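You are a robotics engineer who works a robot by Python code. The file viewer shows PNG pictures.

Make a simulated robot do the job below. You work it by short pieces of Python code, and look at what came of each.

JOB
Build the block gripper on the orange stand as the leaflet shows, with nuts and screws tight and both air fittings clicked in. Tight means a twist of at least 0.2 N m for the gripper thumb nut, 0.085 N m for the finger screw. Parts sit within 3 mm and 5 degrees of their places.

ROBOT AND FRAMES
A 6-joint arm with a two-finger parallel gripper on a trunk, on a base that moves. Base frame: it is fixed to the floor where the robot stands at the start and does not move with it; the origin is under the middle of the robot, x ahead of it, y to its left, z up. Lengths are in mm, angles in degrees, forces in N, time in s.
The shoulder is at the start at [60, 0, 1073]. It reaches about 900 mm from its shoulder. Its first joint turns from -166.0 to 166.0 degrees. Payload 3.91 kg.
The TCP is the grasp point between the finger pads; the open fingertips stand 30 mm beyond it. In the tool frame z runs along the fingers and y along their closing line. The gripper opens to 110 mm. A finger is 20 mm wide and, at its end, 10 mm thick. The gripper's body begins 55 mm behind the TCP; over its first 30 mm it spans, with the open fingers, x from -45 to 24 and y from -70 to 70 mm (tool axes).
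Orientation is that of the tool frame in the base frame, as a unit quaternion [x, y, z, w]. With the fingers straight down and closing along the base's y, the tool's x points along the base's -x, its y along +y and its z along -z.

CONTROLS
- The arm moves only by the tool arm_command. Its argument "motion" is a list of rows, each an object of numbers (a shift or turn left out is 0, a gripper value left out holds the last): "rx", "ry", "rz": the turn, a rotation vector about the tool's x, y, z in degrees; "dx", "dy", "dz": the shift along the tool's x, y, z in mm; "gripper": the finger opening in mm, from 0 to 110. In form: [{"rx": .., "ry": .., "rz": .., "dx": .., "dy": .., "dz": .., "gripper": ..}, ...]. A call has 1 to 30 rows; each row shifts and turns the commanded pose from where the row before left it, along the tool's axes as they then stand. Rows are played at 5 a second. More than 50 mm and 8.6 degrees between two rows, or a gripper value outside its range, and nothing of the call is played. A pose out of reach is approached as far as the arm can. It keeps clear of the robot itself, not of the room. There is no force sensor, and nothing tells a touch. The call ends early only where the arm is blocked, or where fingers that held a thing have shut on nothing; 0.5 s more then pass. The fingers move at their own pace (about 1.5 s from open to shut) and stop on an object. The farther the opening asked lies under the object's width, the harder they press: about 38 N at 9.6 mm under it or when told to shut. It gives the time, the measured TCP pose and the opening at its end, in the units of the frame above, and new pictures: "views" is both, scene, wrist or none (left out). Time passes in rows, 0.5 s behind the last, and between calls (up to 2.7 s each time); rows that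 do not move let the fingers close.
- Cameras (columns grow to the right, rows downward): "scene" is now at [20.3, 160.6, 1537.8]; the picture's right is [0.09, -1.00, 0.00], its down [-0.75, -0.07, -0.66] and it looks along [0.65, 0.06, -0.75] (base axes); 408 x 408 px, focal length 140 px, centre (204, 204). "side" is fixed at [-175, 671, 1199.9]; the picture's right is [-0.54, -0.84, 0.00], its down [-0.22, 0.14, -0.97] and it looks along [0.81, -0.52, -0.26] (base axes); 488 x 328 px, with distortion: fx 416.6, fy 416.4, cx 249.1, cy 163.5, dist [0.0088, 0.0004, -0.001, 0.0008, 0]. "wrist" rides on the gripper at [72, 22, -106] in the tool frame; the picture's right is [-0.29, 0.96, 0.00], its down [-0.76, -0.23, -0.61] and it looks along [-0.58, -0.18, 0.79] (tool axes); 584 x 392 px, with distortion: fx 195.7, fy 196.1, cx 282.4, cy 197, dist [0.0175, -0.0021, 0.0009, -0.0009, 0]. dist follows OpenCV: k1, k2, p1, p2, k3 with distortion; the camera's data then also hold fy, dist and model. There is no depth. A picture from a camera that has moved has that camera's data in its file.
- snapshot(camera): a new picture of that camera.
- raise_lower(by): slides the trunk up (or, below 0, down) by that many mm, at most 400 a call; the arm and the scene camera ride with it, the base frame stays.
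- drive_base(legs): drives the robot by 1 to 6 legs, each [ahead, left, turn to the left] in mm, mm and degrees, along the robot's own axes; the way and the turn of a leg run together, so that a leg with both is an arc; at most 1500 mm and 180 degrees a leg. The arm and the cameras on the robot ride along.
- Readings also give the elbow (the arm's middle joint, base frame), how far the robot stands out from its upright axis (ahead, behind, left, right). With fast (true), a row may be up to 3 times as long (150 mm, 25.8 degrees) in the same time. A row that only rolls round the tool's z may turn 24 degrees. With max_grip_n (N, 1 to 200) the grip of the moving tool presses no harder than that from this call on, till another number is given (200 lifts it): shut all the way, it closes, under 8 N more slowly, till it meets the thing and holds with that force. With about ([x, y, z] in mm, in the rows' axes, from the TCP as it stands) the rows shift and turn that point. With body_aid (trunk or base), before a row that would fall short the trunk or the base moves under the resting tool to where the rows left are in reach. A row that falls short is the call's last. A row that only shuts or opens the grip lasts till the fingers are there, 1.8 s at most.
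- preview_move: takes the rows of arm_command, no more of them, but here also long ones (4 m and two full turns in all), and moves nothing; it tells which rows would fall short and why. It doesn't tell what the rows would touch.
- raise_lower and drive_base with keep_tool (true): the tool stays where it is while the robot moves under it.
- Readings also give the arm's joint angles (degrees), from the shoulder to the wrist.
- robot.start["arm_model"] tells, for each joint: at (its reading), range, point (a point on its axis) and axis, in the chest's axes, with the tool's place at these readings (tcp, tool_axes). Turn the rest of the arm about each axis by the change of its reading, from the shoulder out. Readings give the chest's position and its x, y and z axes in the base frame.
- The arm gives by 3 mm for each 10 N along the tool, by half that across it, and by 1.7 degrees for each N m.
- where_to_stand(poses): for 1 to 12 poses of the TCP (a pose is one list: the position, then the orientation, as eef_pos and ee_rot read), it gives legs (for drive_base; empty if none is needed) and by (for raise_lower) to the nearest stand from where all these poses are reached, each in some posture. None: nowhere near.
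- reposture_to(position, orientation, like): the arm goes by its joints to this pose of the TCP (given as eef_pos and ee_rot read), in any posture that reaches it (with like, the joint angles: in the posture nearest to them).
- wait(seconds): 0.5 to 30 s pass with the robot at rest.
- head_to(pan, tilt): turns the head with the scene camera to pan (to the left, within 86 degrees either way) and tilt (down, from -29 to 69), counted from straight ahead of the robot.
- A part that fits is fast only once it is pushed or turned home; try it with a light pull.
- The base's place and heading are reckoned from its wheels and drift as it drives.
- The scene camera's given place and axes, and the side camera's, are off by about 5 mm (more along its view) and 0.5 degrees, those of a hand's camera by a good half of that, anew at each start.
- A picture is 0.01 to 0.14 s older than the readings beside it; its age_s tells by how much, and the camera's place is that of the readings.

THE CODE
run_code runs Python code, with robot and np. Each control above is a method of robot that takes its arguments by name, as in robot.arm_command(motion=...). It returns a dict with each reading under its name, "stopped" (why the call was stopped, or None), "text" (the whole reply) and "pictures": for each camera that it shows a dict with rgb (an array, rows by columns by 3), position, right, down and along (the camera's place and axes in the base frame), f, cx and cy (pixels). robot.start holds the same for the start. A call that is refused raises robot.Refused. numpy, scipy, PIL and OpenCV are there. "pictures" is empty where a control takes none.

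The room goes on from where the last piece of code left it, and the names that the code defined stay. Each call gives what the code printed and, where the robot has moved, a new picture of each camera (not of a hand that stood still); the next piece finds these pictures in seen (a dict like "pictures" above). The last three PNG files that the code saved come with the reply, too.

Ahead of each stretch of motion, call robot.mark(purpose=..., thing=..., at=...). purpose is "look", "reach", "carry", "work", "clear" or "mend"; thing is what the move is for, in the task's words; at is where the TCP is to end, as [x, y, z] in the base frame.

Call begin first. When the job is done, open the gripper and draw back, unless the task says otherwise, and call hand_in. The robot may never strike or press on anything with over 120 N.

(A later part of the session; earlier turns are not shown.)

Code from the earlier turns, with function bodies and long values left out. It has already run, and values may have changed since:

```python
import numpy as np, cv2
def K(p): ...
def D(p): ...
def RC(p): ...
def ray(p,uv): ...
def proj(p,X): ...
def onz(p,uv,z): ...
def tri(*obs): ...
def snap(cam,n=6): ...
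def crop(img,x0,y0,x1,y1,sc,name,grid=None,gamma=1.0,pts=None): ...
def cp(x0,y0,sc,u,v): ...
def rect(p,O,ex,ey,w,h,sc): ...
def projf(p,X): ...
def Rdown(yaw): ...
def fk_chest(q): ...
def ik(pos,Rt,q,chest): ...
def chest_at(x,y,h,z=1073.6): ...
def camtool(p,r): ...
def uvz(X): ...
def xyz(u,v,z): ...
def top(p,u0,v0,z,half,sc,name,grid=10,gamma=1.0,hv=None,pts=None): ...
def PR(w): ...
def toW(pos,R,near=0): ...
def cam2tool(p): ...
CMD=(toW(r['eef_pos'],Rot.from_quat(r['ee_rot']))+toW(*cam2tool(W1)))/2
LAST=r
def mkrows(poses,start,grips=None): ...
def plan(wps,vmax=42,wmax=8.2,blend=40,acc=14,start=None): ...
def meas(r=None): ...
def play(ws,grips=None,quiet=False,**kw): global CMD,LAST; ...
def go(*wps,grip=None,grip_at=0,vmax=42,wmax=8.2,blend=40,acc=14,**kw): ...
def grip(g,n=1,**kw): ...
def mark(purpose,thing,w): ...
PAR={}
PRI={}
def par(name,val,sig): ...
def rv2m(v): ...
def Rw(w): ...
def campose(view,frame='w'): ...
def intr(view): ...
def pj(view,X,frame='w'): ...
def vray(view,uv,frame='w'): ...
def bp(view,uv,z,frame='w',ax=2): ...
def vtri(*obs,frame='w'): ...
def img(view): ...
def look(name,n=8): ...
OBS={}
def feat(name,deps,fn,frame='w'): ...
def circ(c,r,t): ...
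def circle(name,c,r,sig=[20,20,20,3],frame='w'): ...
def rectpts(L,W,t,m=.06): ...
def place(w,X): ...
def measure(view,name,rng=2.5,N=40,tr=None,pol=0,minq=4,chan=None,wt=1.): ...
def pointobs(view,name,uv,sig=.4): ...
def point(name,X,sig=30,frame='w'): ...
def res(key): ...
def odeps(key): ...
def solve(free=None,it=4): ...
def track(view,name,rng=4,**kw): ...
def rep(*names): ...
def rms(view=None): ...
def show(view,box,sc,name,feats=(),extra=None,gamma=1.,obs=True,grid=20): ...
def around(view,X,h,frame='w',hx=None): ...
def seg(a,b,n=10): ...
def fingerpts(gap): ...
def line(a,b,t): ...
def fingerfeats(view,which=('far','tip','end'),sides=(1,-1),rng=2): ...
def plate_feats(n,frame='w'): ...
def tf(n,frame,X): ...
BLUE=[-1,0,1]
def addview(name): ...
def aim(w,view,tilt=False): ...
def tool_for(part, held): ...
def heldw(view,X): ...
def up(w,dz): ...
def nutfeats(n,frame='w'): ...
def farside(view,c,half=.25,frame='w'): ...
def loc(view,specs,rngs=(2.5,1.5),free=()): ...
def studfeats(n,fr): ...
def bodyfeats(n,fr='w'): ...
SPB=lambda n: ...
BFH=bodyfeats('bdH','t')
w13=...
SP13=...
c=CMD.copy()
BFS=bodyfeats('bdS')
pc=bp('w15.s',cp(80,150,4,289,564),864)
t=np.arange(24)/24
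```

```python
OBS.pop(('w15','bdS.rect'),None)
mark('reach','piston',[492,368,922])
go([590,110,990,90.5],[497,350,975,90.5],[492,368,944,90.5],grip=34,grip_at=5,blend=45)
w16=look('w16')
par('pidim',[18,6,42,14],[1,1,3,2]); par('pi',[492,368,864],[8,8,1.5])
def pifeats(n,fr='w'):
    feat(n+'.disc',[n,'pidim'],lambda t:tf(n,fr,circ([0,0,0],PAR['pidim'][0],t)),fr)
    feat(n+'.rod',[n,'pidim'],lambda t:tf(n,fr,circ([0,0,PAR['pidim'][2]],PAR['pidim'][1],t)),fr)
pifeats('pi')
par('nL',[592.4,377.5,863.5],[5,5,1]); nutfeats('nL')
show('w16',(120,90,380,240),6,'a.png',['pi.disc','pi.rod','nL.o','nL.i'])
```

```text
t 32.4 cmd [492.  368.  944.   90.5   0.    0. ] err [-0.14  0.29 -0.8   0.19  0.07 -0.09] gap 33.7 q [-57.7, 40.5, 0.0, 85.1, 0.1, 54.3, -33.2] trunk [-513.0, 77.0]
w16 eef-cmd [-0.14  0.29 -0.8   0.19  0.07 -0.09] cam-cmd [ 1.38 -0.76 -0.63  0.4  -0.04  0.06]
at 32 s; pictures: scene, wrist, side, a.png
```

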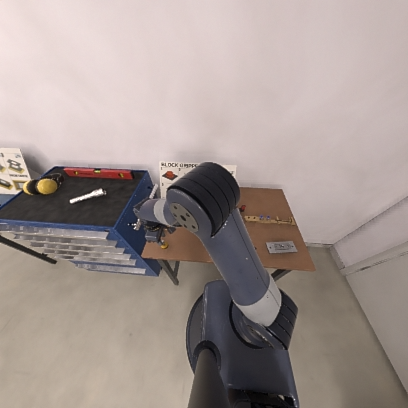

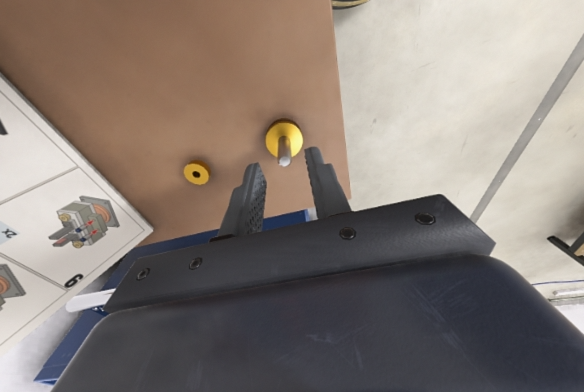

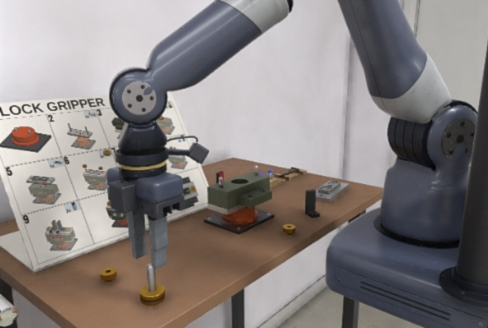

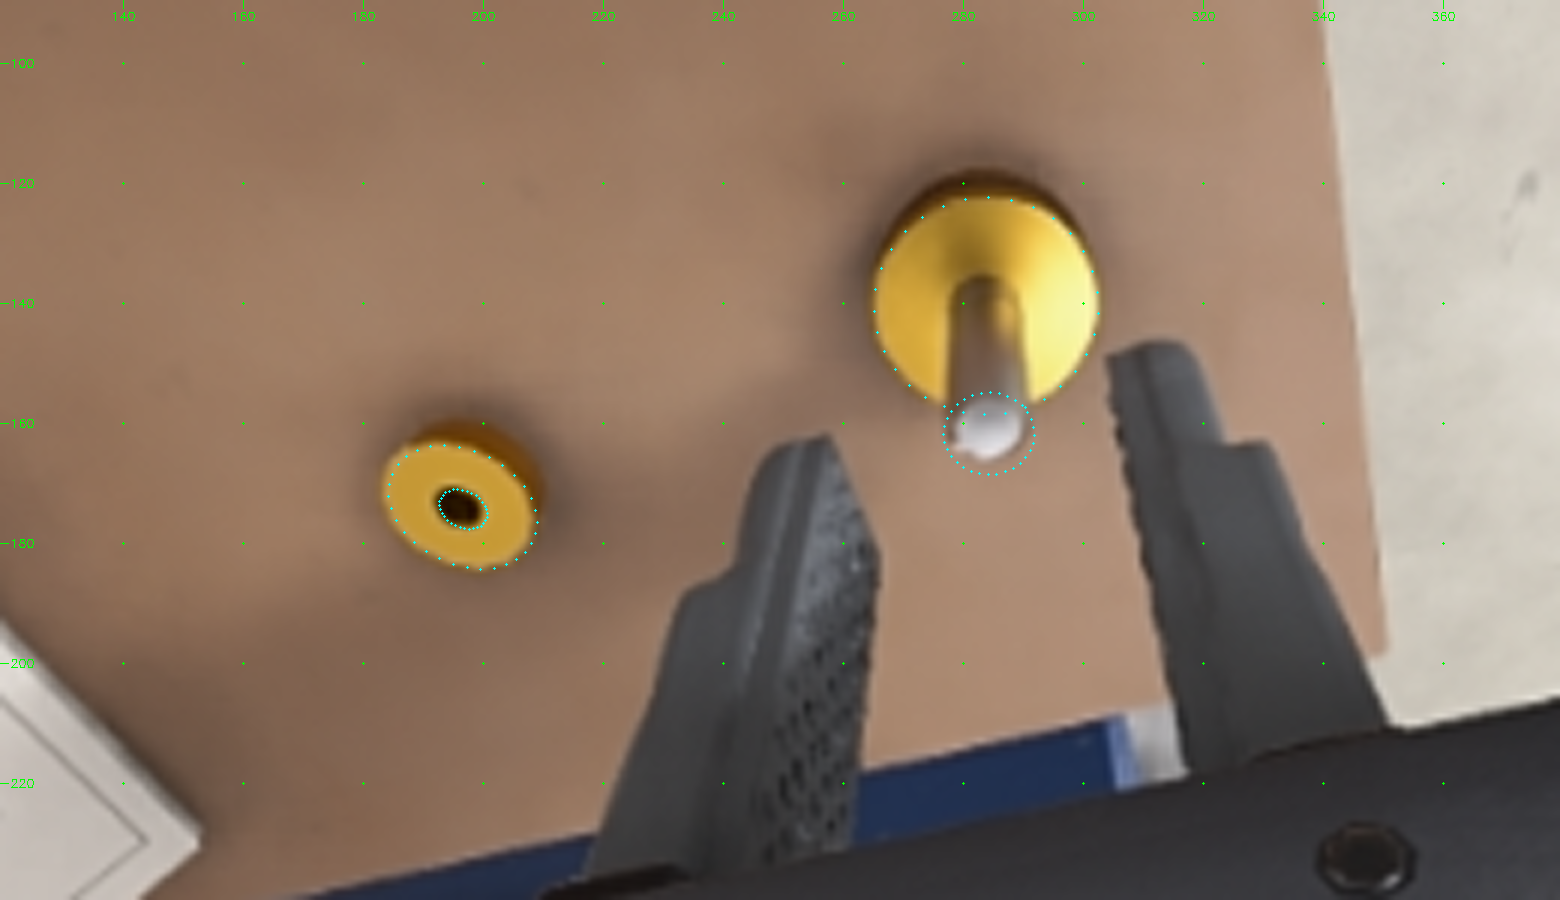

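```python
for rg in (2.5,1.5):
    track('w16','pi.disc',rg,tr=[(.33,1.08)],pol=-1); track('w15.s','pi.disc',rg,tr=[(.0,.2),(.62,.78)],chan=[1,0,-1],pol=-1,wt=.5)
    for v in ('w16','w1'):
        track(v,'nL.o',rg,tr=farside(v,PAR['nL'])); track(v,'nL.i',rg,pol=1,N=16)
    track('w15.s','nL.i',rg,pol=1,N=16)
    solve()
rep('pi','pidim','nL','@w16','sidec')
p=PAR['pi']; go(aim([p[0],p[1],920.5,90.5],'w16'),grip=22,acc=8)
grip(0,2)
w17=look('w17')
par('piH',[0,0,-56.5,0,0,0],[3,3,1.5,.01,.01,.01]); pifeats('piH','t')
loc('w17',[('piH.disc',dict(tr=[(.3,.78)],pol=-1))],free=['piH']); rep('piH')
s=PAR['bdS']; T=tool_for([s[0],s[1],914,90.5],PAR['piH']); print(T)
if 8<LAST['finger_gap']<13:
    mark('carry','piston',T); c0=CMD.copy()
    go(up(c0,45),[575,170,1045,90.5],up(T,75),up(T,44),acc=12)
    w18=look('w18')
    show('w18',(180,30,400,240),5,'a.png',BFS+['piH.disc','nR.i'])
```

```text
pi [492.03 368.07 864.36] +- [0.34 0.42 0.56]
pidim [17.79  6.   42.   14.  ] +- [0.09 1.   3.   2.  ]
nL [593.33 377.6  863.34] +- [0.35 0.43 0.48]
@w16 [492.49 368.4  943.61  90.72  -0.01  -0.01] +- [0.36 0.37 0.41 0.08 0.08 0.08]
sidec [-4.82 -2.3   1.76 -0.02 -0.62 -0.05] +- [1.55 1.27 1.37 0.06 0.08 0.1 ]
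t 33.5 cmd [491.53 367.68 920.89  90.28   0.     0.  ] err [ 0.09  1.22 -0.49 -0.16  0.09  0.07] gap 21.7 q [-57.6, 42.8, 0.0, 86.1, 0.1, 51.1, -32.8] trunk [-513.0, 77.0]
t 34.2 cmd [491.53 367.68 920.89  90.28   0.     0.  ] err [ 0.22  0.96 -0.09 -0.16  0.16 -0.03] gap 11.4 q [-57.6, 42.8, 0.0, 86.1, 0.0, 51.2, -32.7] trunk [-513.0, 77.0]
w17 eef-cmd [ 0.22  0.96 -0.09 -0.16  0.16 -0.03] cam-cmd [ 2.   -1.82 -0.59  0.08  0.    0.03]
w17 true-cmd [ 0.74 -0.24 -0.23 -0.03  0.06  0.  ]
{('w17', 'piH.disc'): (0.29, 19)}
piH [  1.81  -0.1  -57.18  -0.     0.     0.  ] +- [0.32 0.17 1.01 0.01 0.01 0.01]
[594.08  55.56 971.18  90.5 ]
t 37.3 cmd [ 594.08   55.56 1015.18   90.5     0.      0.  ] err [-3.55 -0.71 -0.38 -0.38  0.16 -0.03] gap 11.4 q [-13.5, 19.5, 0.0, 103.0, 0.0, 57.5, -76.8] trunk [-513.0, 77.0]
w18 eef-cmd [-3.55 -0.71 -0.38 -0.38  0.16 -0.03] cam-cmd [-1.66 -1.09 -0.7  -0.13  0.09 -0.01]
at 37 s; pictures: scene, wrist, side, a.png
```

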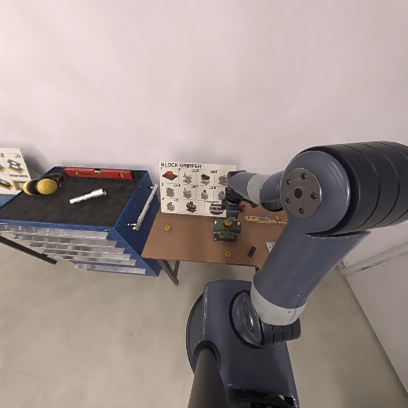

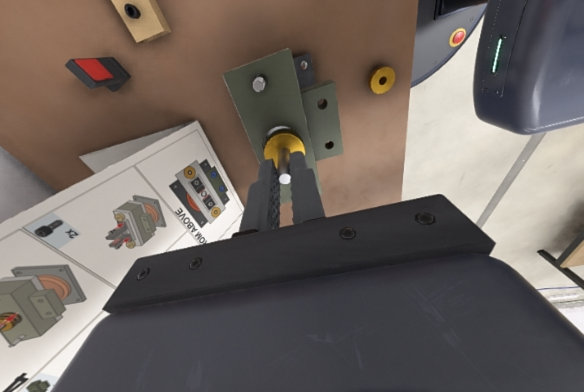

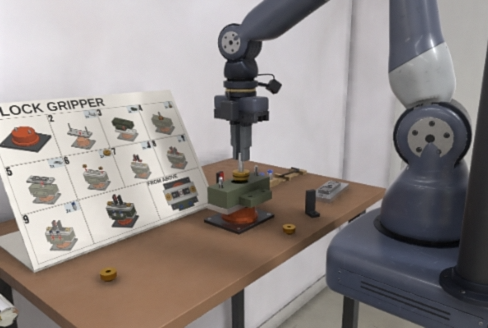

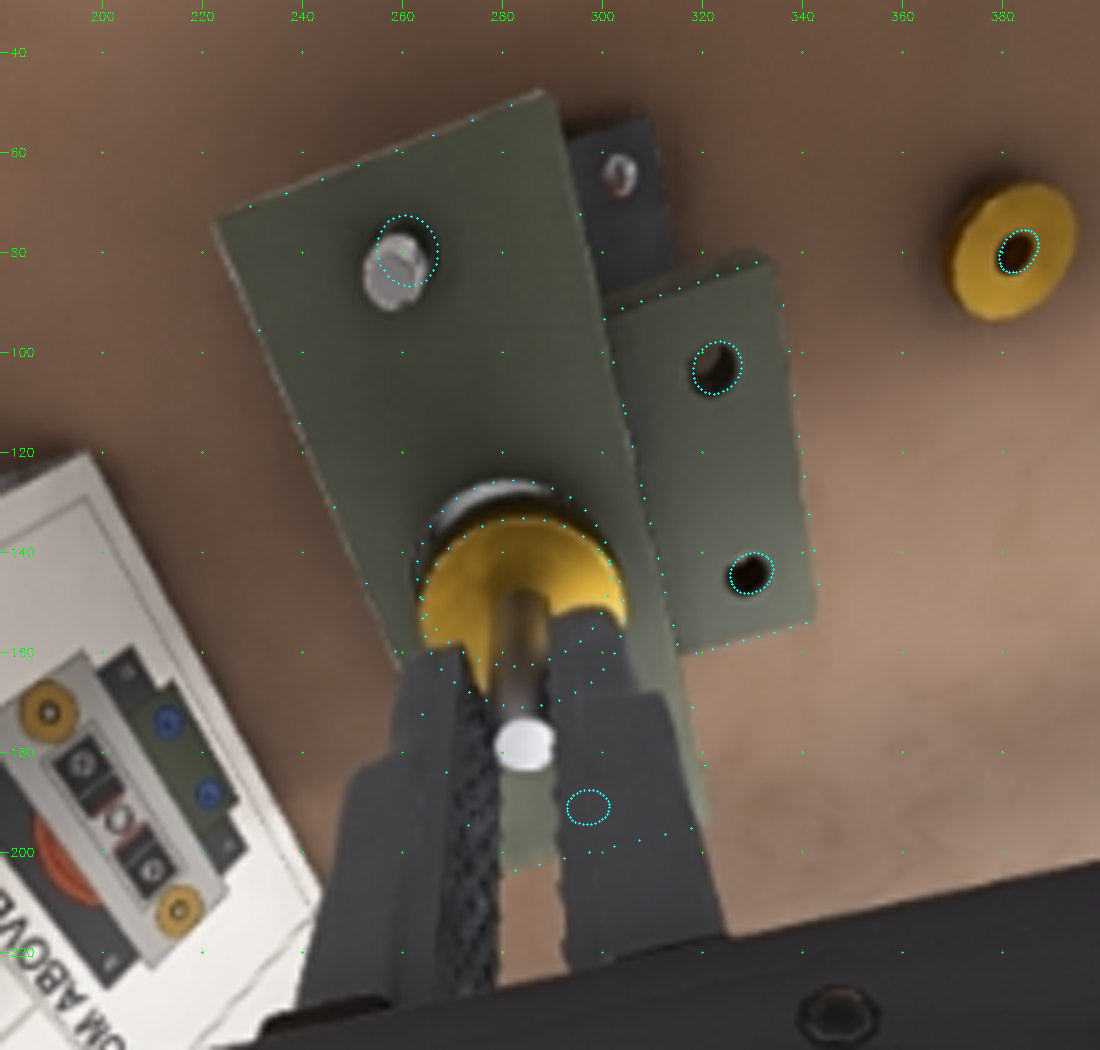

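```python
SPS=[('bdS.p-1',dict(pol=1,N=16)),('bdS.p1',dict(pol=1,N=16))]
OBS.pop(('w17','piH.disc'))
loc('w18',SP13+SPS+[('bdS.bore',dict(tr=[(.4,.75)])),('piH.disc',dict(tr=[(.3,.74)],pol=-1,chan=[1,0,-1]))],free=['piH']); solve(); rep('piH','bdS','@w18','pidim')
print(bp('w18',cp(180,30,5,524,744),15,'t'),bp('w16',cp(120,90,6,988,428),906),PAR['pi'])
print(heldw('w18',PAR['piH'][:3]-[0,0,14]))
show('w17',(250,120,320,200),10,'a.png',['piH.disc','piH.rod'])
show('w18',(250,120,320,200),10,'b.png',['piH.disc','piH.rod','bdS.bore'])
show('w18.s',(215,135,270,200),14,'c.png',['piH.disc','piH.rod','bdS.bore'])
```

```text
w18 true-cmd [-2.93 -0.35 -0.65 -0.2   0.26 -0.01]
{('w18', 'st.b-1-1'): (0.44, 16), ('w18', 'nR.o'): (0.12, 20), ('w18', 'nR.i'): (0.09, 16), ('w18', 'rack'): (0.12, 18), ('w18', 'bdS.p-1'): (0.26, 16), ('w18', 'bdS.p1'): (0.34, 16), ('w18', 'bdS.bore'): (0.31, 12), ('w18', 'piH.disc'): (0.15, 18)}
piH [  0.81   0.19 -55.78   0.    -0.    -0.  ] +- [0.41 0.18 1.11 0.01 0.01 0.01]
bdS [594.37  57.05 937.7   90.55] +- [0.17 0.21 0.49 0.11]
@w18 [ 591.41   54.97 1014.6    90.31    0.16   -0.05] +- [0.21 0.24 0.24 0.04 0.06 0.06]
pidim [17.81  6.   42.   14.  ] +- [0.09 1.   3.   2.  ]
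[-1.17 -0.19 15.  ] [492.01 367.65 906.  ] [492.05 368.14 864.24]
[591.16  55.58 944.82]
at 37 s; pictures: a.png, b.png, c.png
```

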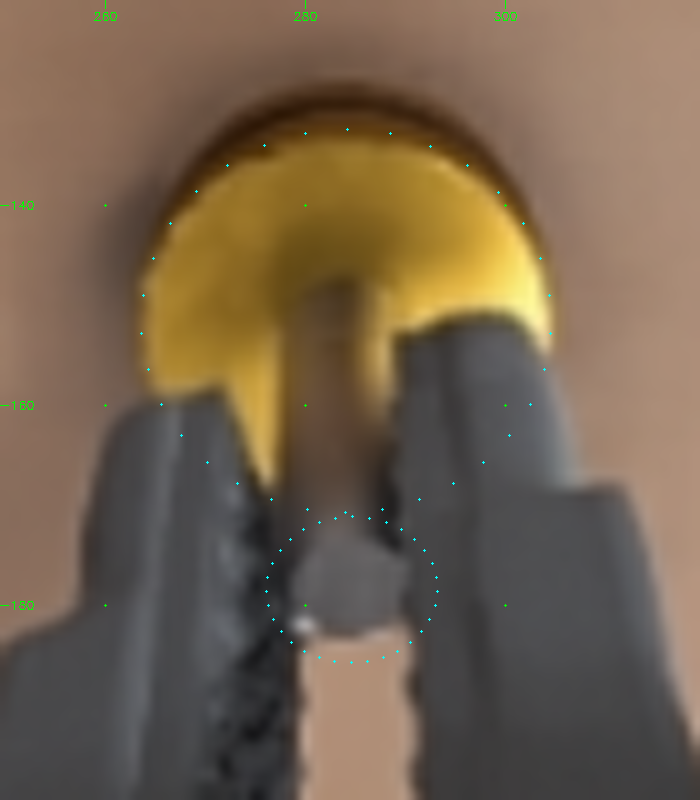

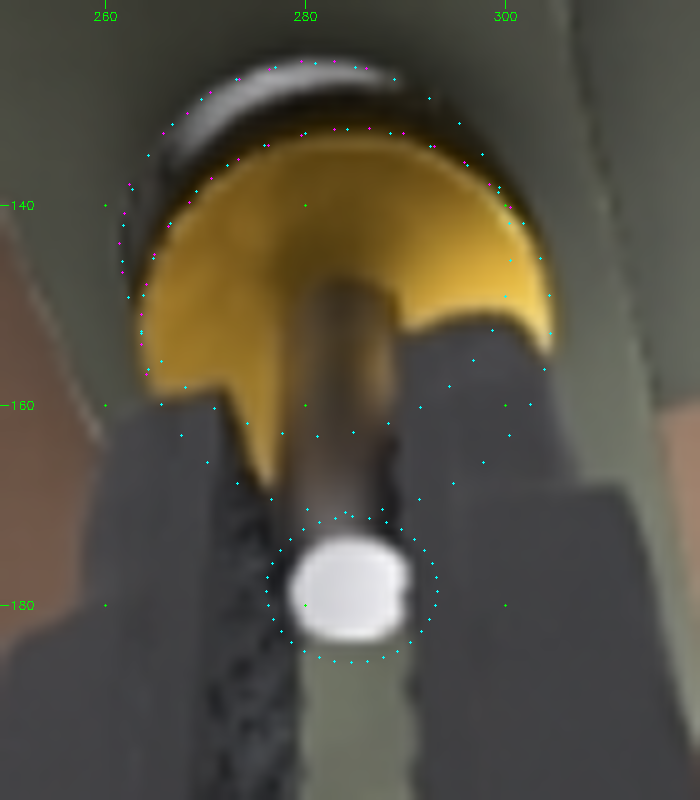

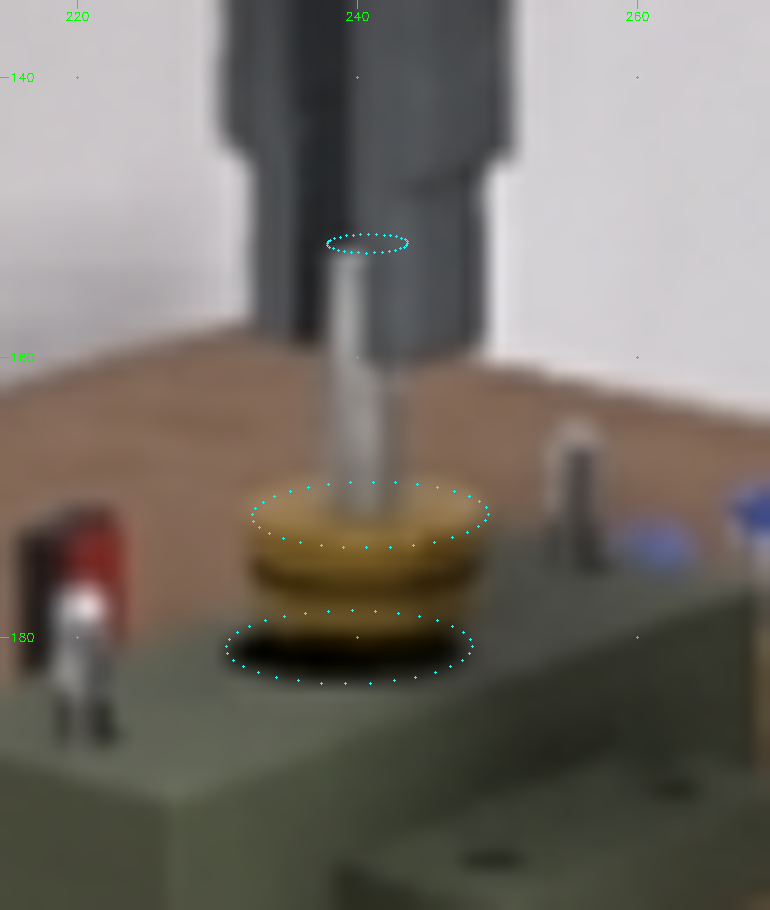

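```python
PAR['piH'][0]=1.0
s=PAR['bdS']; T=tool_for([s[0],s[1],914.3,90.5],PAR['piH'])
go(up(aim(T,'w18'),40))
w19=look('w19'); loc('w19',SP13+SPS)
e=s[:3]-heldw('w19',PAR['piH'][:3]-[0,0,14]); print('off',e)
if np.hypot(*e[:2])<1.2:
    c=CMD.copy(); c[:2]+=e[:2]; c[2]=aim(T,'w19')[2]
    go(up(c,37),up(c,28),vmax=5,acc=3,blend=2)
    if meas()[2]-CMD[2]<2.5: go(up(c,-1),vmax=9,acc=4)
    w20=look('w20'); loc('w20',SP13[:4]+SPS); print(T)
    show('w20',(180,30,400,240),4,'a.png',['bdS.bore'])
    show('w20.s',(205,145,280,215),10,'b.png')
```

```text
t 37.7 cmd [ 597.25   56.64 1010.66   90.69    0.      0.  ] err [-2.7   0.92  0.34  0.17  0.07 -0.09] gap 11.4 q [-13.5, 20.4, 0.0, 102.6, -0.1, 57.1, -77.3] trunk [-513.0, 77.0]
w19 eef-cmd [-2.7   0.92  0.34  0.17  0.07 -0.09] cam-cmd [-1.01 -2.22  0.77  0.22  0.14  0.01]
w19 true-cmd [-2.23 -1.01 -0.28  0.17  0.04 -0.1 ]
{('w19', 'st.b-1-1'): (0.37, 16), ('w19', 'st.rect'): (0.64, 3), ('w19', 'nR.o'): (0.16, 20), ('w19', 'nR.i'): (0.1, 16), ('w19', 'rack'): (0.11, 18), ('w19', 'bdS.p-1'): (0.33, 16), ('w19', 'bdS.p1'): (0.3, 16)}
off [-0.32  0.48 -2.9 ]
t 38.8 cmd [596.93  57.12 998.36  90.69   0.     0.  ] err [-1.74 -0.5   0.84  0.01  0.08 -0.51] gap 11.4 q [-13.5, 22.0, 0.0, 103.0, 0.0, 55.4, -77.4] trunk [-513.0, 77.0]
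t 40.0 cmd [596.93  57.12 969.36  90.69   0.     0.  ] err [ 0.12 -0.57  3.84 -0.09  0.18 -0.44] gap 11.4 q [-13.5, 25.2, 0.0, 104.4, -0.1, 50.9, -77.2] trunk [-513.0, 77.0]
w20 eef-cmd [ 0.12 -0.57  3.84 -0.09  0.18 -0.44] cam-cmd [ 0.26 -1.95  3.58  0.19  0.17 -0.38]
w20 true-cmd [-1.77 -1.01  3.36  0.1   0.16 -0.04]
{('w20', 'st.b-1-1'): (0.63, 14), ('w20', 'st.rect'): (1.06, 3), ('w20', 'nR.o'): (0.13, 20), ('w20', 'nR.i'): (0.13, 16), ('w20', 'bdS.p-1'): (0.38, 16), ('w20', 'bdS.p1'): (0.19, 16)}
[594.58  56.05 970.08  90.5 ]
at 40 s; pictures: scene, wrist, side, a.png, b.png
```

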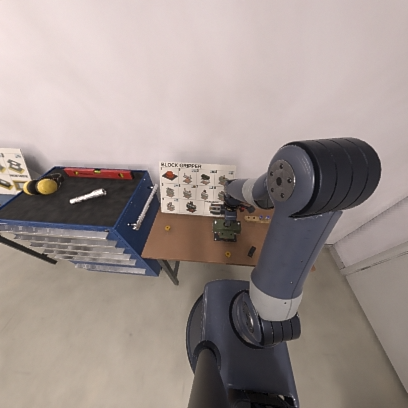

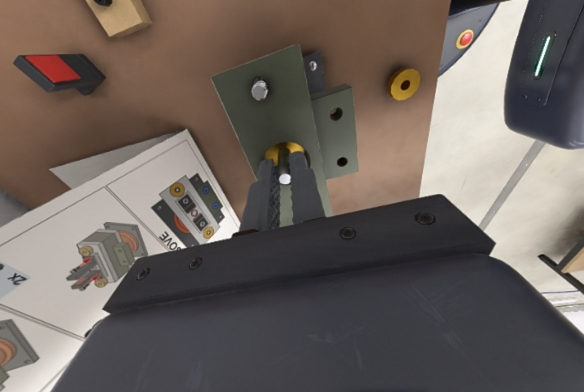

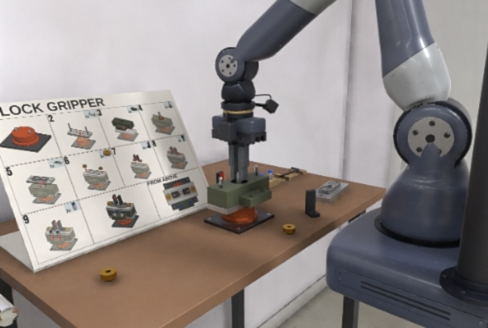

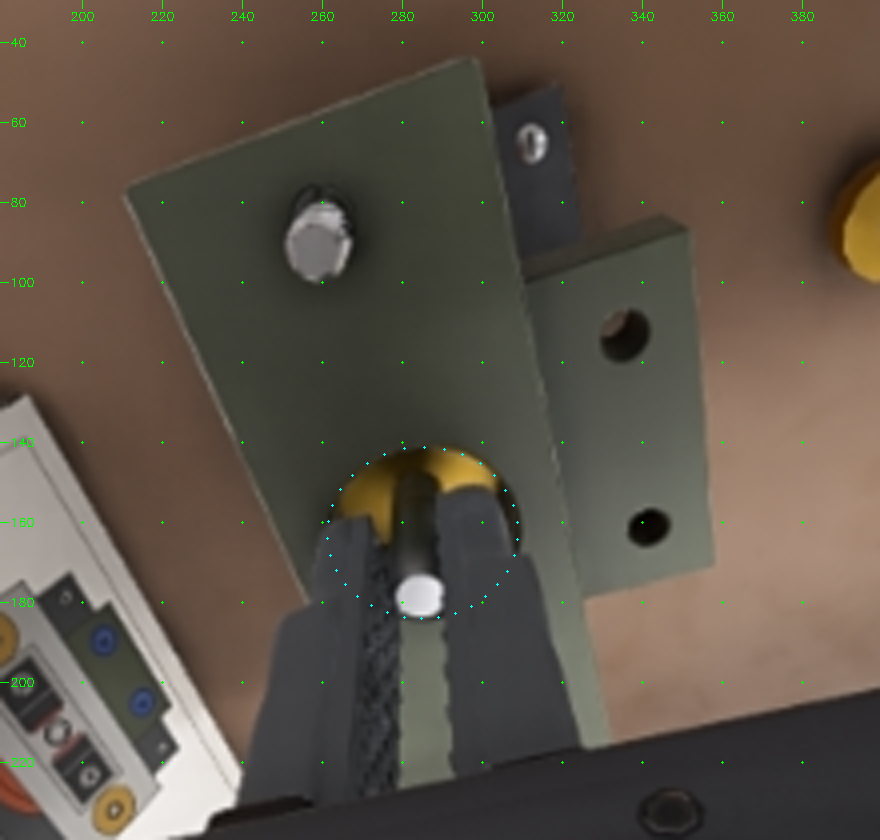

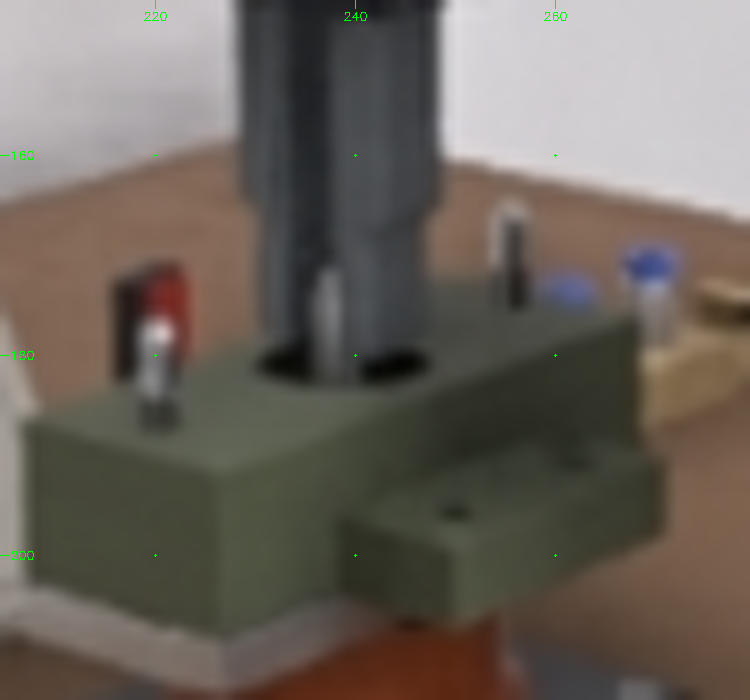

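```python
h1=bp('w1',cp(130,75,12,821,311),860);h2=bp('w1',cp(130,75,12,297,611),860); print(h1,h2,np.linalg.norm(h1-h2))
par('cv',np.r_[(h1+h2)/2,np.degrees(np.arctan2(*(h1-h2)[[1,0]]))],[5,5,2,3]); par('cvdim',[140.3,56.1,57,4.8],[.4,.4,.2,.5]); par('cvdim2',[31.5,1,3,6.5,6],[2,3,1,1,3])
def coverfeats(n,fr='w'):
    d=lambda:PAR['cvdim']; e=lambda:PAR['cvdim2']
    feat(n+'.rect',[n,'cvdim'],lambda t:tf(n,fr,rectpts(*d()[:2],t)),fr)
    feat(n+'.c',[n,'cvdim2'],lambda t:tf(n,fr,circ([0,0,e()[4]],e()[3],t)),fr)
    for s in (1,-1):
        feat(n+'.h%d'%s,[n,'cvdim'],lambda t,s=s:tf(n,fr,circ([s*d()[2],0,0],d()[3],t)),fr)
        feat(n+'.t%d'%s,[n,'cvdim2'],lambda t,s=s:tf(n,fr,circ([s*e()[0],0,e()[1]],e()[2],t)),fr)
    return [n+x for x in('.rect','.c','.h1','.h-1','.t1','.t-1')]
CF=coverfeats('cv')
for rg in (2,1.5):
    track('w1','cv.rect',rg,pol=-1); track('w1','cv.h1',rg,pol=1,N=16); track('w1','cv.h-1',rg,pol=1,N=16); solve(['cv'])
rep('cv')
mark('clear','piston',up(CMD,30))
play([up(CMD,3),up(CMD,4)],[30,None],quiet=True)
b=PAR['cv']; mark('reach','cover plate',[b[0],b[1],881])
go(up(CMD,32),[b[0]+10,b[1]+30,985,b[3]],[b[0],b[1],950,b[3]],[b[0],b[1],912,b[3]],grip=76,grip_at=1,blend=35,acc=12)
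w21=look('w21')
show('w21',(190,20,380,240),6,'a.png',CF)
```

```text
[ 525.29 -166.52  860.  ] [ 541.58 -279.69  860.  ] 114.33336503072354
cv [ 533.63 -222.45  861.05   98.28] +- [0.13 0.44 0.77 0.13]
t 43.6 cmd [ 533.63 -222.45  912.     98.28    0.      0.  ] err [ 0.97 -0.23  1.2  -0.15 -0.12  0.19] gap 75.5 q [33.3, 31.4, 0.0, 109.7, 0.2, 38.9, -131.8] trunk [-513.0, 77.0]
w21 eef-cmd [ 0.97 -0.23  1.2  -0.15 -0.12  0.19] cam-cmd [ 1.96 -1.07  2.74  0.04 -0.16  0.09]
at 44 s; pictures: scene, wrist, side, a.png
```

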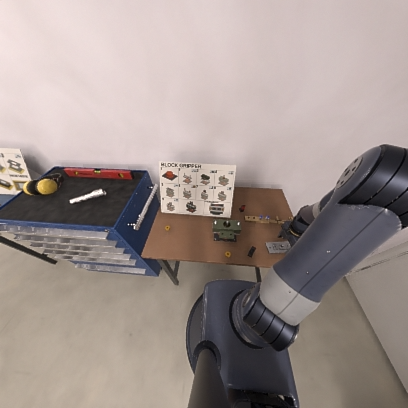

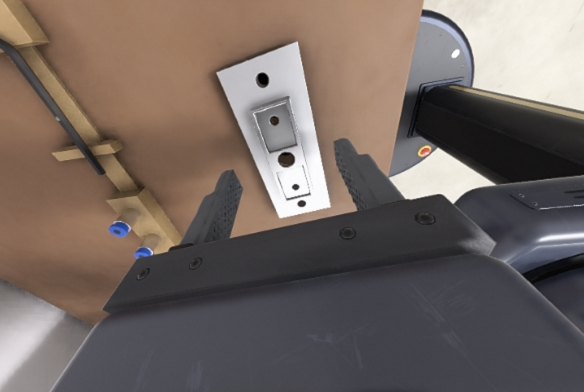

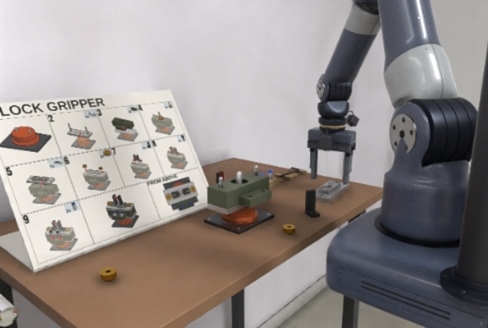

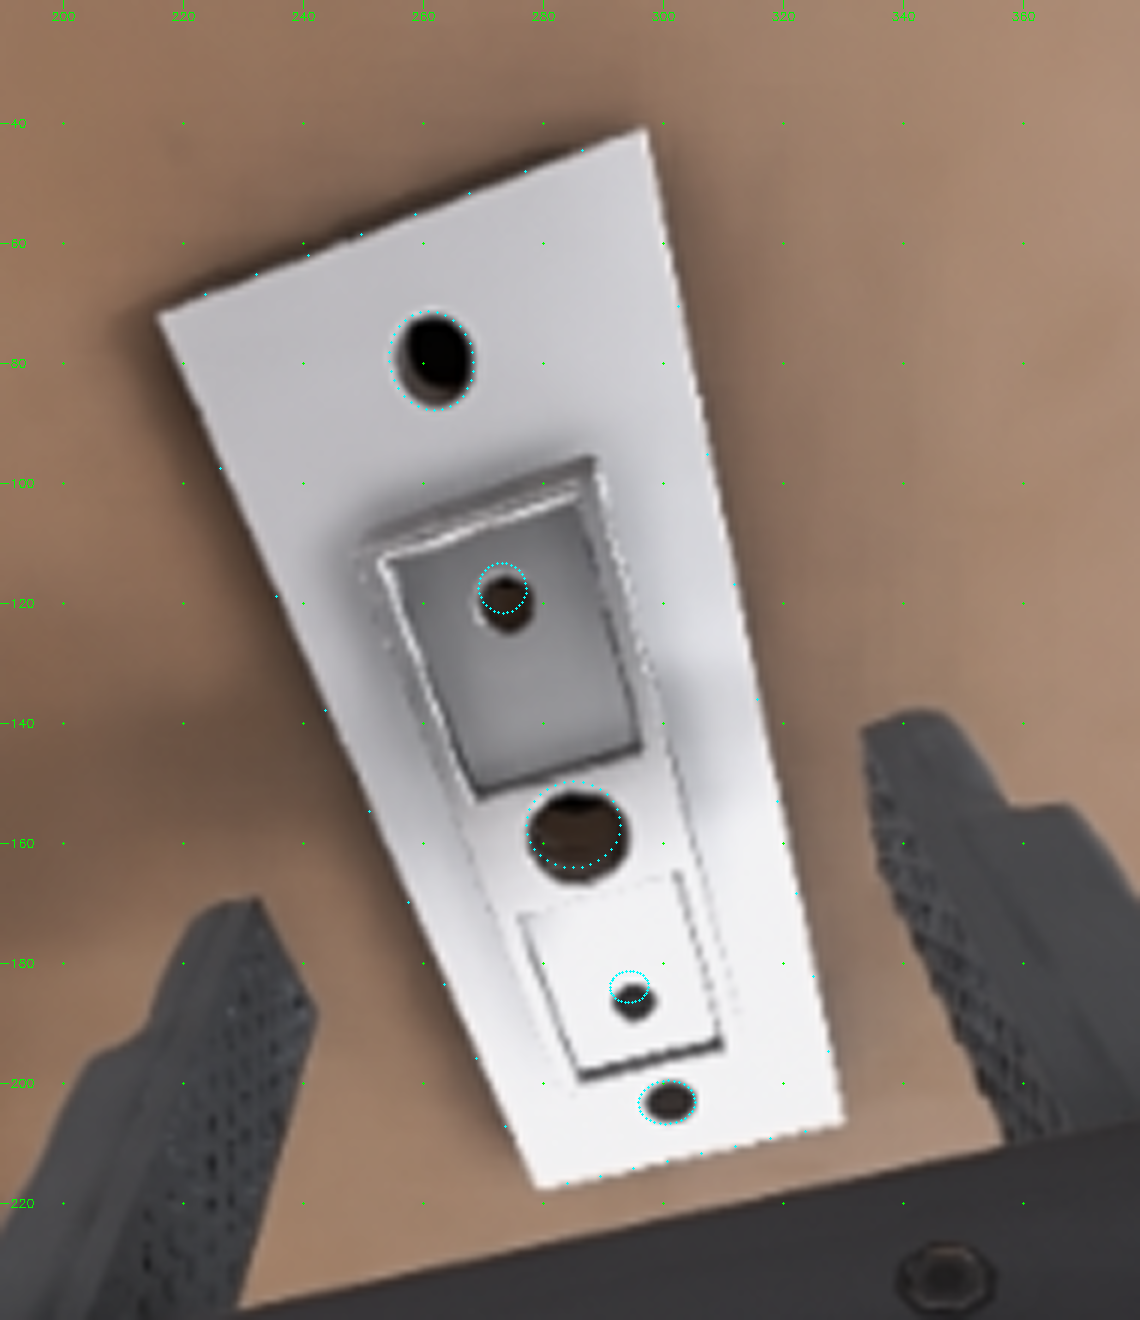

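```python
PAR['cvdim2'][:]=[31.5,6,3,7,10]; PRI['cvdim2'][0][:]=PAR['cvdim2']
for rg in (2,1.5):
    track('w21','cv.rect',rg,pol=-1)
    for n in CF[1:]: track('w21',n,rg,pol=1,N=20); track('w1',n,rg,pol=1,N=16,wt=.5)
    track('w21','ft2',rg,pol=-1,N=20,chan=BLUE,tr=farside('w21',PAR['ft2']))
    solve()
rep('cv','cvdim','cvdim2','@w21','ft2','mount'); rms('w21')
b=PAR['cv']; go(aim([b[0],b[1],b[2]+19.8,b[3]],'w21'),grip=66,acc=8)
grip(0,2)
w22=look('w22')
par('cvH',[0,0,-19.8,0,0,0],[3,3,2,1,.5,.3]); CFH=coverfeats('cvH','t')
SPC=lambda n:[(n+'.rect',dict(pol=-1,tr=[(.42,.83)]))]+[(n+x,dict(pol=1,N=20)) for x in('.c','.h1','.h-1','.t1','.t-1')]
loc('w22',SPC('cvH'),free=['cvH']); rep('cvH')
show('w22',(180,20,380,240),6,'a.png',CFH)
crop(w21,0,0,170,270,5,'b.png',20,gamma=.8)
crop(w22,0,0,170,270,5,'c.png',20,gamma=.8)
```

```text
cv [ 533.56 -222.04  861.35   98.41] +- [0.25 0.28 0.53 0.08]
cvdim [140.36  56.15  57.04   4.4 ] +- [0.22 0.15 0.09 0.04]
cvdim2 [30.98  6.02  3.29  6.93  9.92] +- [0.07 0.17 0.04 0.06 0.21]
@w21 [ 535.13 -222.61  913.66   98.23   -0.14    0.1 ] +- [0.25 0.33 0.37 0.07 0.08 0.07]
ft2 [ 696.57 -182.45  890.67    7.1 ] +- [0.25 0.26 0.53 0.06]
mount [-1.93 -2.35  3.18  0.04  0.09 -0.09 -0.44 -0.67] +- [0.18 0.15 0.33 0.06 0.05 0.03 0.16 0.21]
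{('w21', 'cv.rect'): (0.17, 40), ('w21', 'cv.c'): (0.13, 20), ('w21', 'cv.h1'): (0.13, 20), ('w21', 'cv.h-1'): (0.15, 20), ('w21', 'cv.t1'): (0.15, 20), ('w21', 'cv.t-1'): (0.17, 20), ('w21', 'ft2'): (0.14, 10)}
t 44.8 cmd [ 532.06 -221.88  879.49   98.47    0.      0.  ] err [-0.32  0.12  0.61 -0.34 -0.16  0.04] gap 65.3 q [33.6, 36.4, 0.0, 110.5, 0.2, 33.1, -132.1] trunk [-513.0, 77.0]
t 46.0 cmd [ 532.06 -221.88  879.49   98.47    0.      0.  ] err [ 0.07 -0.01  0.41  0.08 -0.16  0.04] gap 55.9 q [33.6, 36.4, 0.0, 110.5, 0.2, 33.2, -132.5] trunk [-513.0, 77.0]
w22 eef-cmd [ 0.07 -0.01  0.41  0.08 -0.16  0.04] cam-cmd [ 1.77 -1.45  0.66  0.31 -0.12 -0.01]
w22 true-cmd [ 0.61 -0.48  0.37  0.13 -0.1   0.01]
{('w22', 'cvH.rect'): (0.12, 16), ('w22', 'cvH.c'): (0.15, 20), ('w22', 'cvH.h-1'): (0.24, 20), ('w22', 'cvH.t1'): (0.09, 20), ('w22', 'cvH.t-1'): (0.27, 20)}
cvH [  0.82   0.08 -19.33  -0.14   0.01  -0.14] +- [0.03 0.04 0.08 0.06 0.13 0.23]
at 46 s; pictures: scene, wrist, side, a.png, b.png, c.png
```

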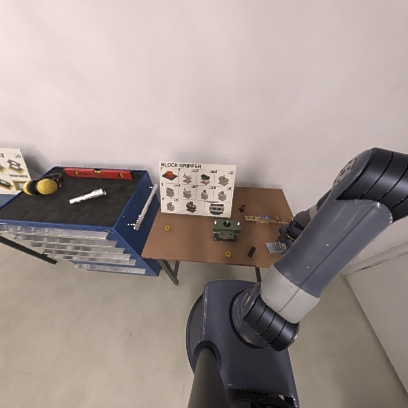

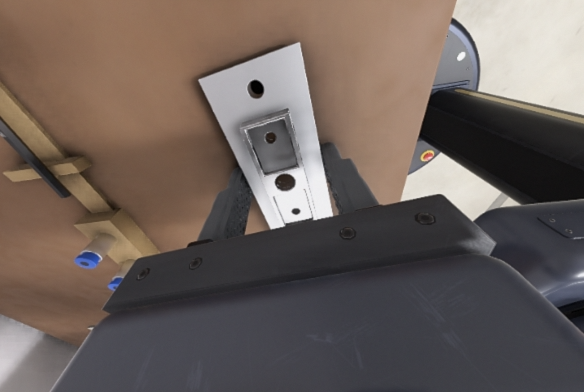

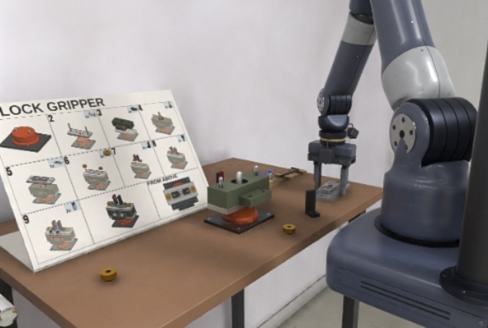

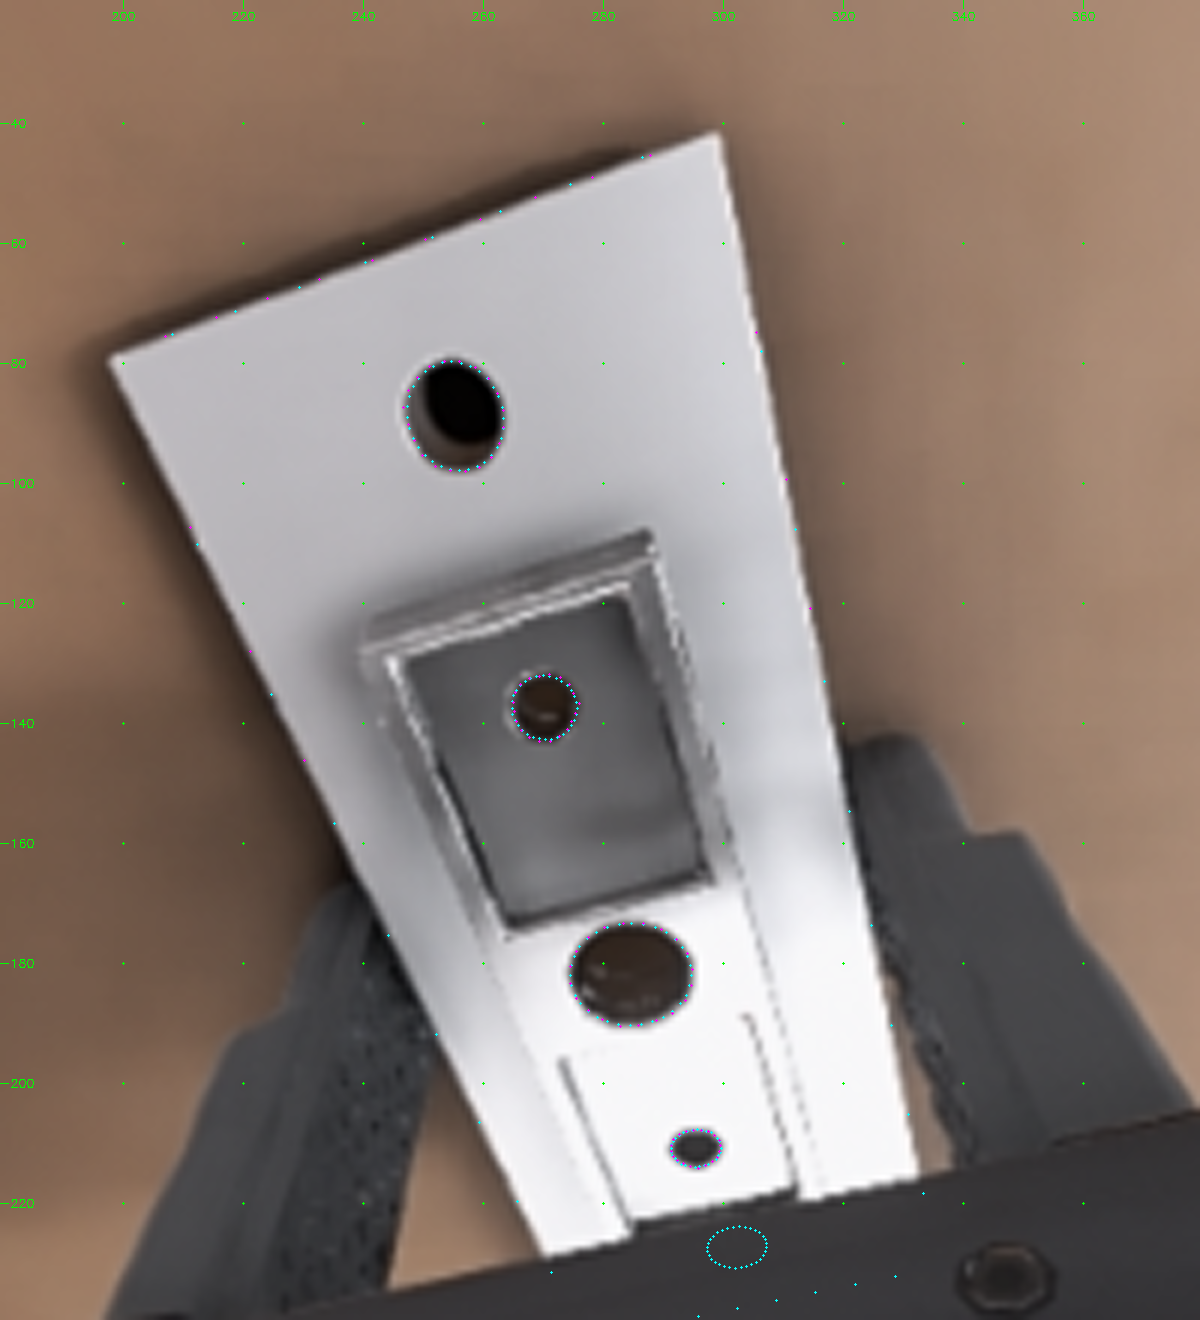

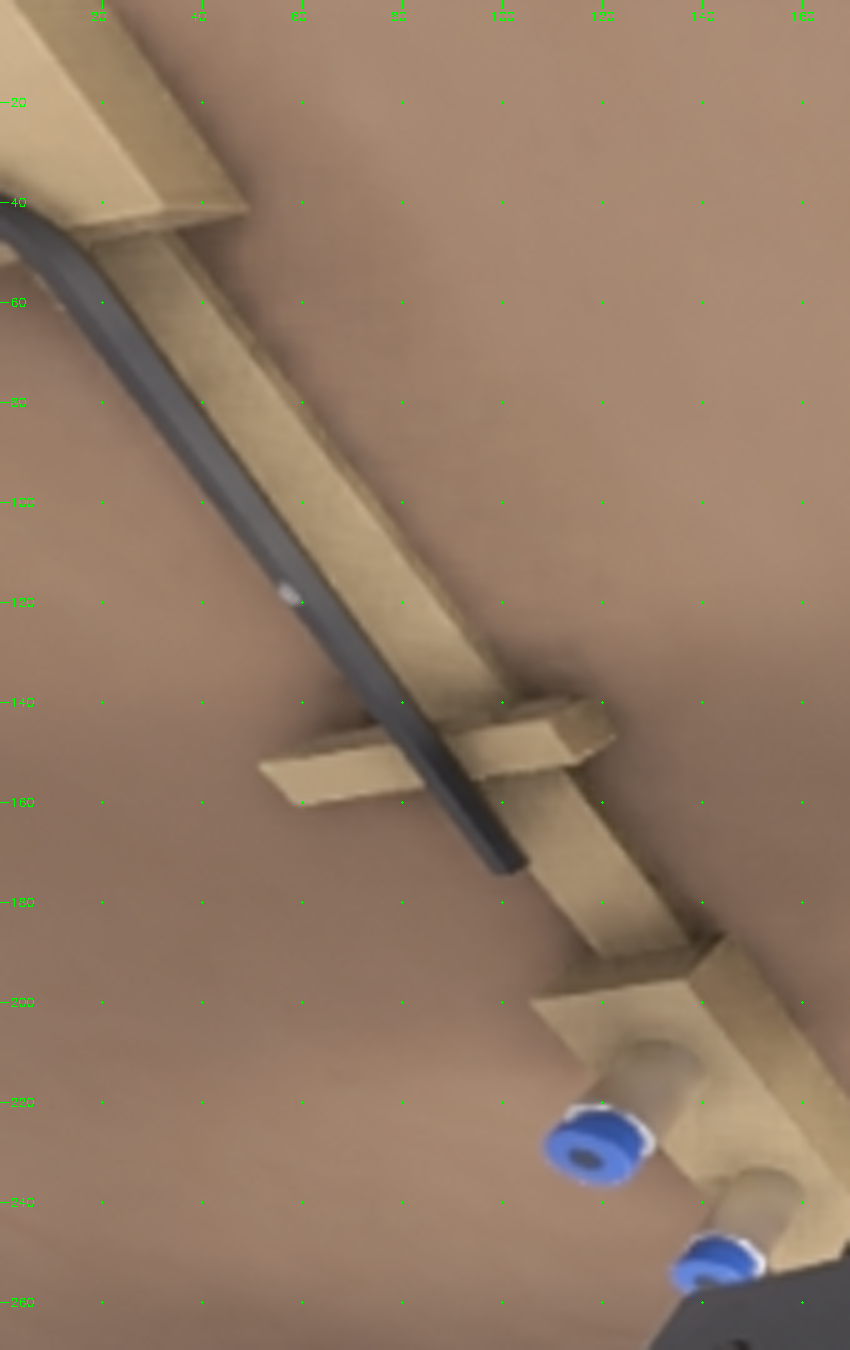

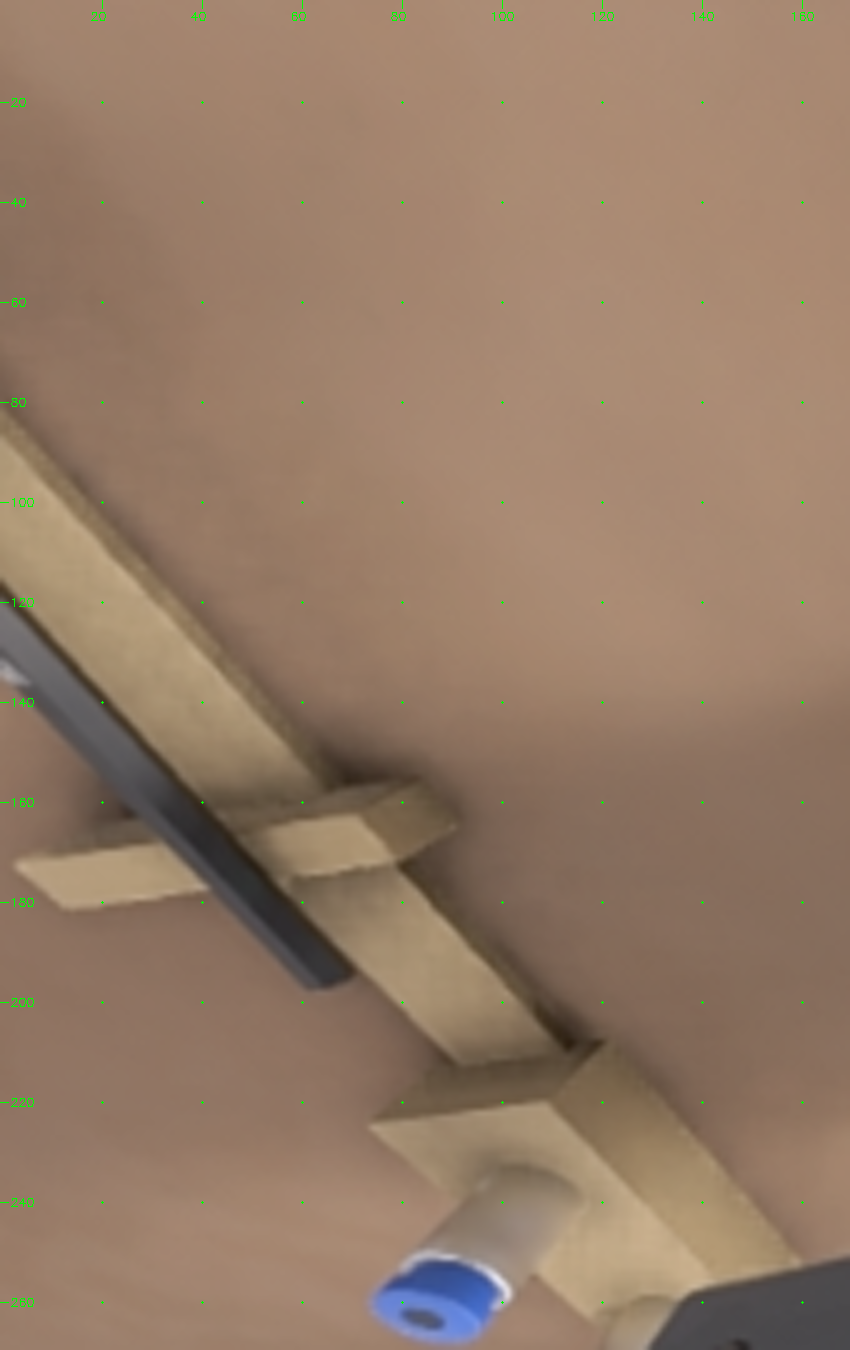

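```python
s=PAR['bpS']; T=tool_for([s[0],s[1],949.7,s[3]+180],PAR['cvH']); print(T)
mark('carry','cover plate',T); c0=CMD.copy()
go(up(c0,50),[560,-110,1010,94],up(T,42),up(T,27),acc=10,vmax=36)
w23=look('w23'); loc('w23',SP13+SPS[:1]+SPC('cvH')[:1]+SPC('cvH')[3:4])
def cvoff(v):
    E=[place(PAR['bpS'],[-s*57,0,59])[0]-heldw(v,place(PAR['cvH'],[s*57,0,-12]))[0] for s in (1,-1)]; print(E); return np.mean(E,0),np.degrees((E[1][0]-E[0][0])/114)
print(cvoff('w23'))
show('w23',(180,20,420,240),5,'a.png',CFH+['bpS.s1','bdS.p-1','nR.i'])
```

```text
[594.99  56.96 969.03  90.75]
t 49.0 cmd [594.99  56.96 996.03  90.75   0.     0.  ] err [ 0.01 -0.59  0.17  0.1   0.2  -0.28] gap 55.9 q [-13.6, 22.1, 0.0, 103.3, 0.0, 54.8, -77.4] trunk [-513.0, 77.0]
w23 eef-cmd [ 0.01 -0.59  0.17  0.1   0.2  -0.28] cam-cmd [ 1.02 -0.09  1.83  0.31 -0.03 -0.2 ]
w23 true-cmd [-0.13  0.    0.47  0.21  0.06  0.01]
{('w23', 'st.b-1-1'): (0.45, 16), ('w23', 'st.rect'): (0.31, 3), ('w23', 'nR.o'): (0.12, 20), ('w23', 'nR.i'): (0.14, 16), ('w23', 'rack'): (0.14, 18), ('w23', 'bdS.p-1'): (0.35, 16), ('w23', 'cvH.rect'): (0.19, 16), ('w23', 'cvH.h-1'): (0.31, 20)}
[array([ 0.3 ,  0.03, -5.91]), array([-0.11,  0.03, -6.04])]
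(array([ 0.1 ,  0.03, -5.98]), np.float64(-0.21079746580268643))
at 49 s; pictures: scene, wrist, side, a.png
```

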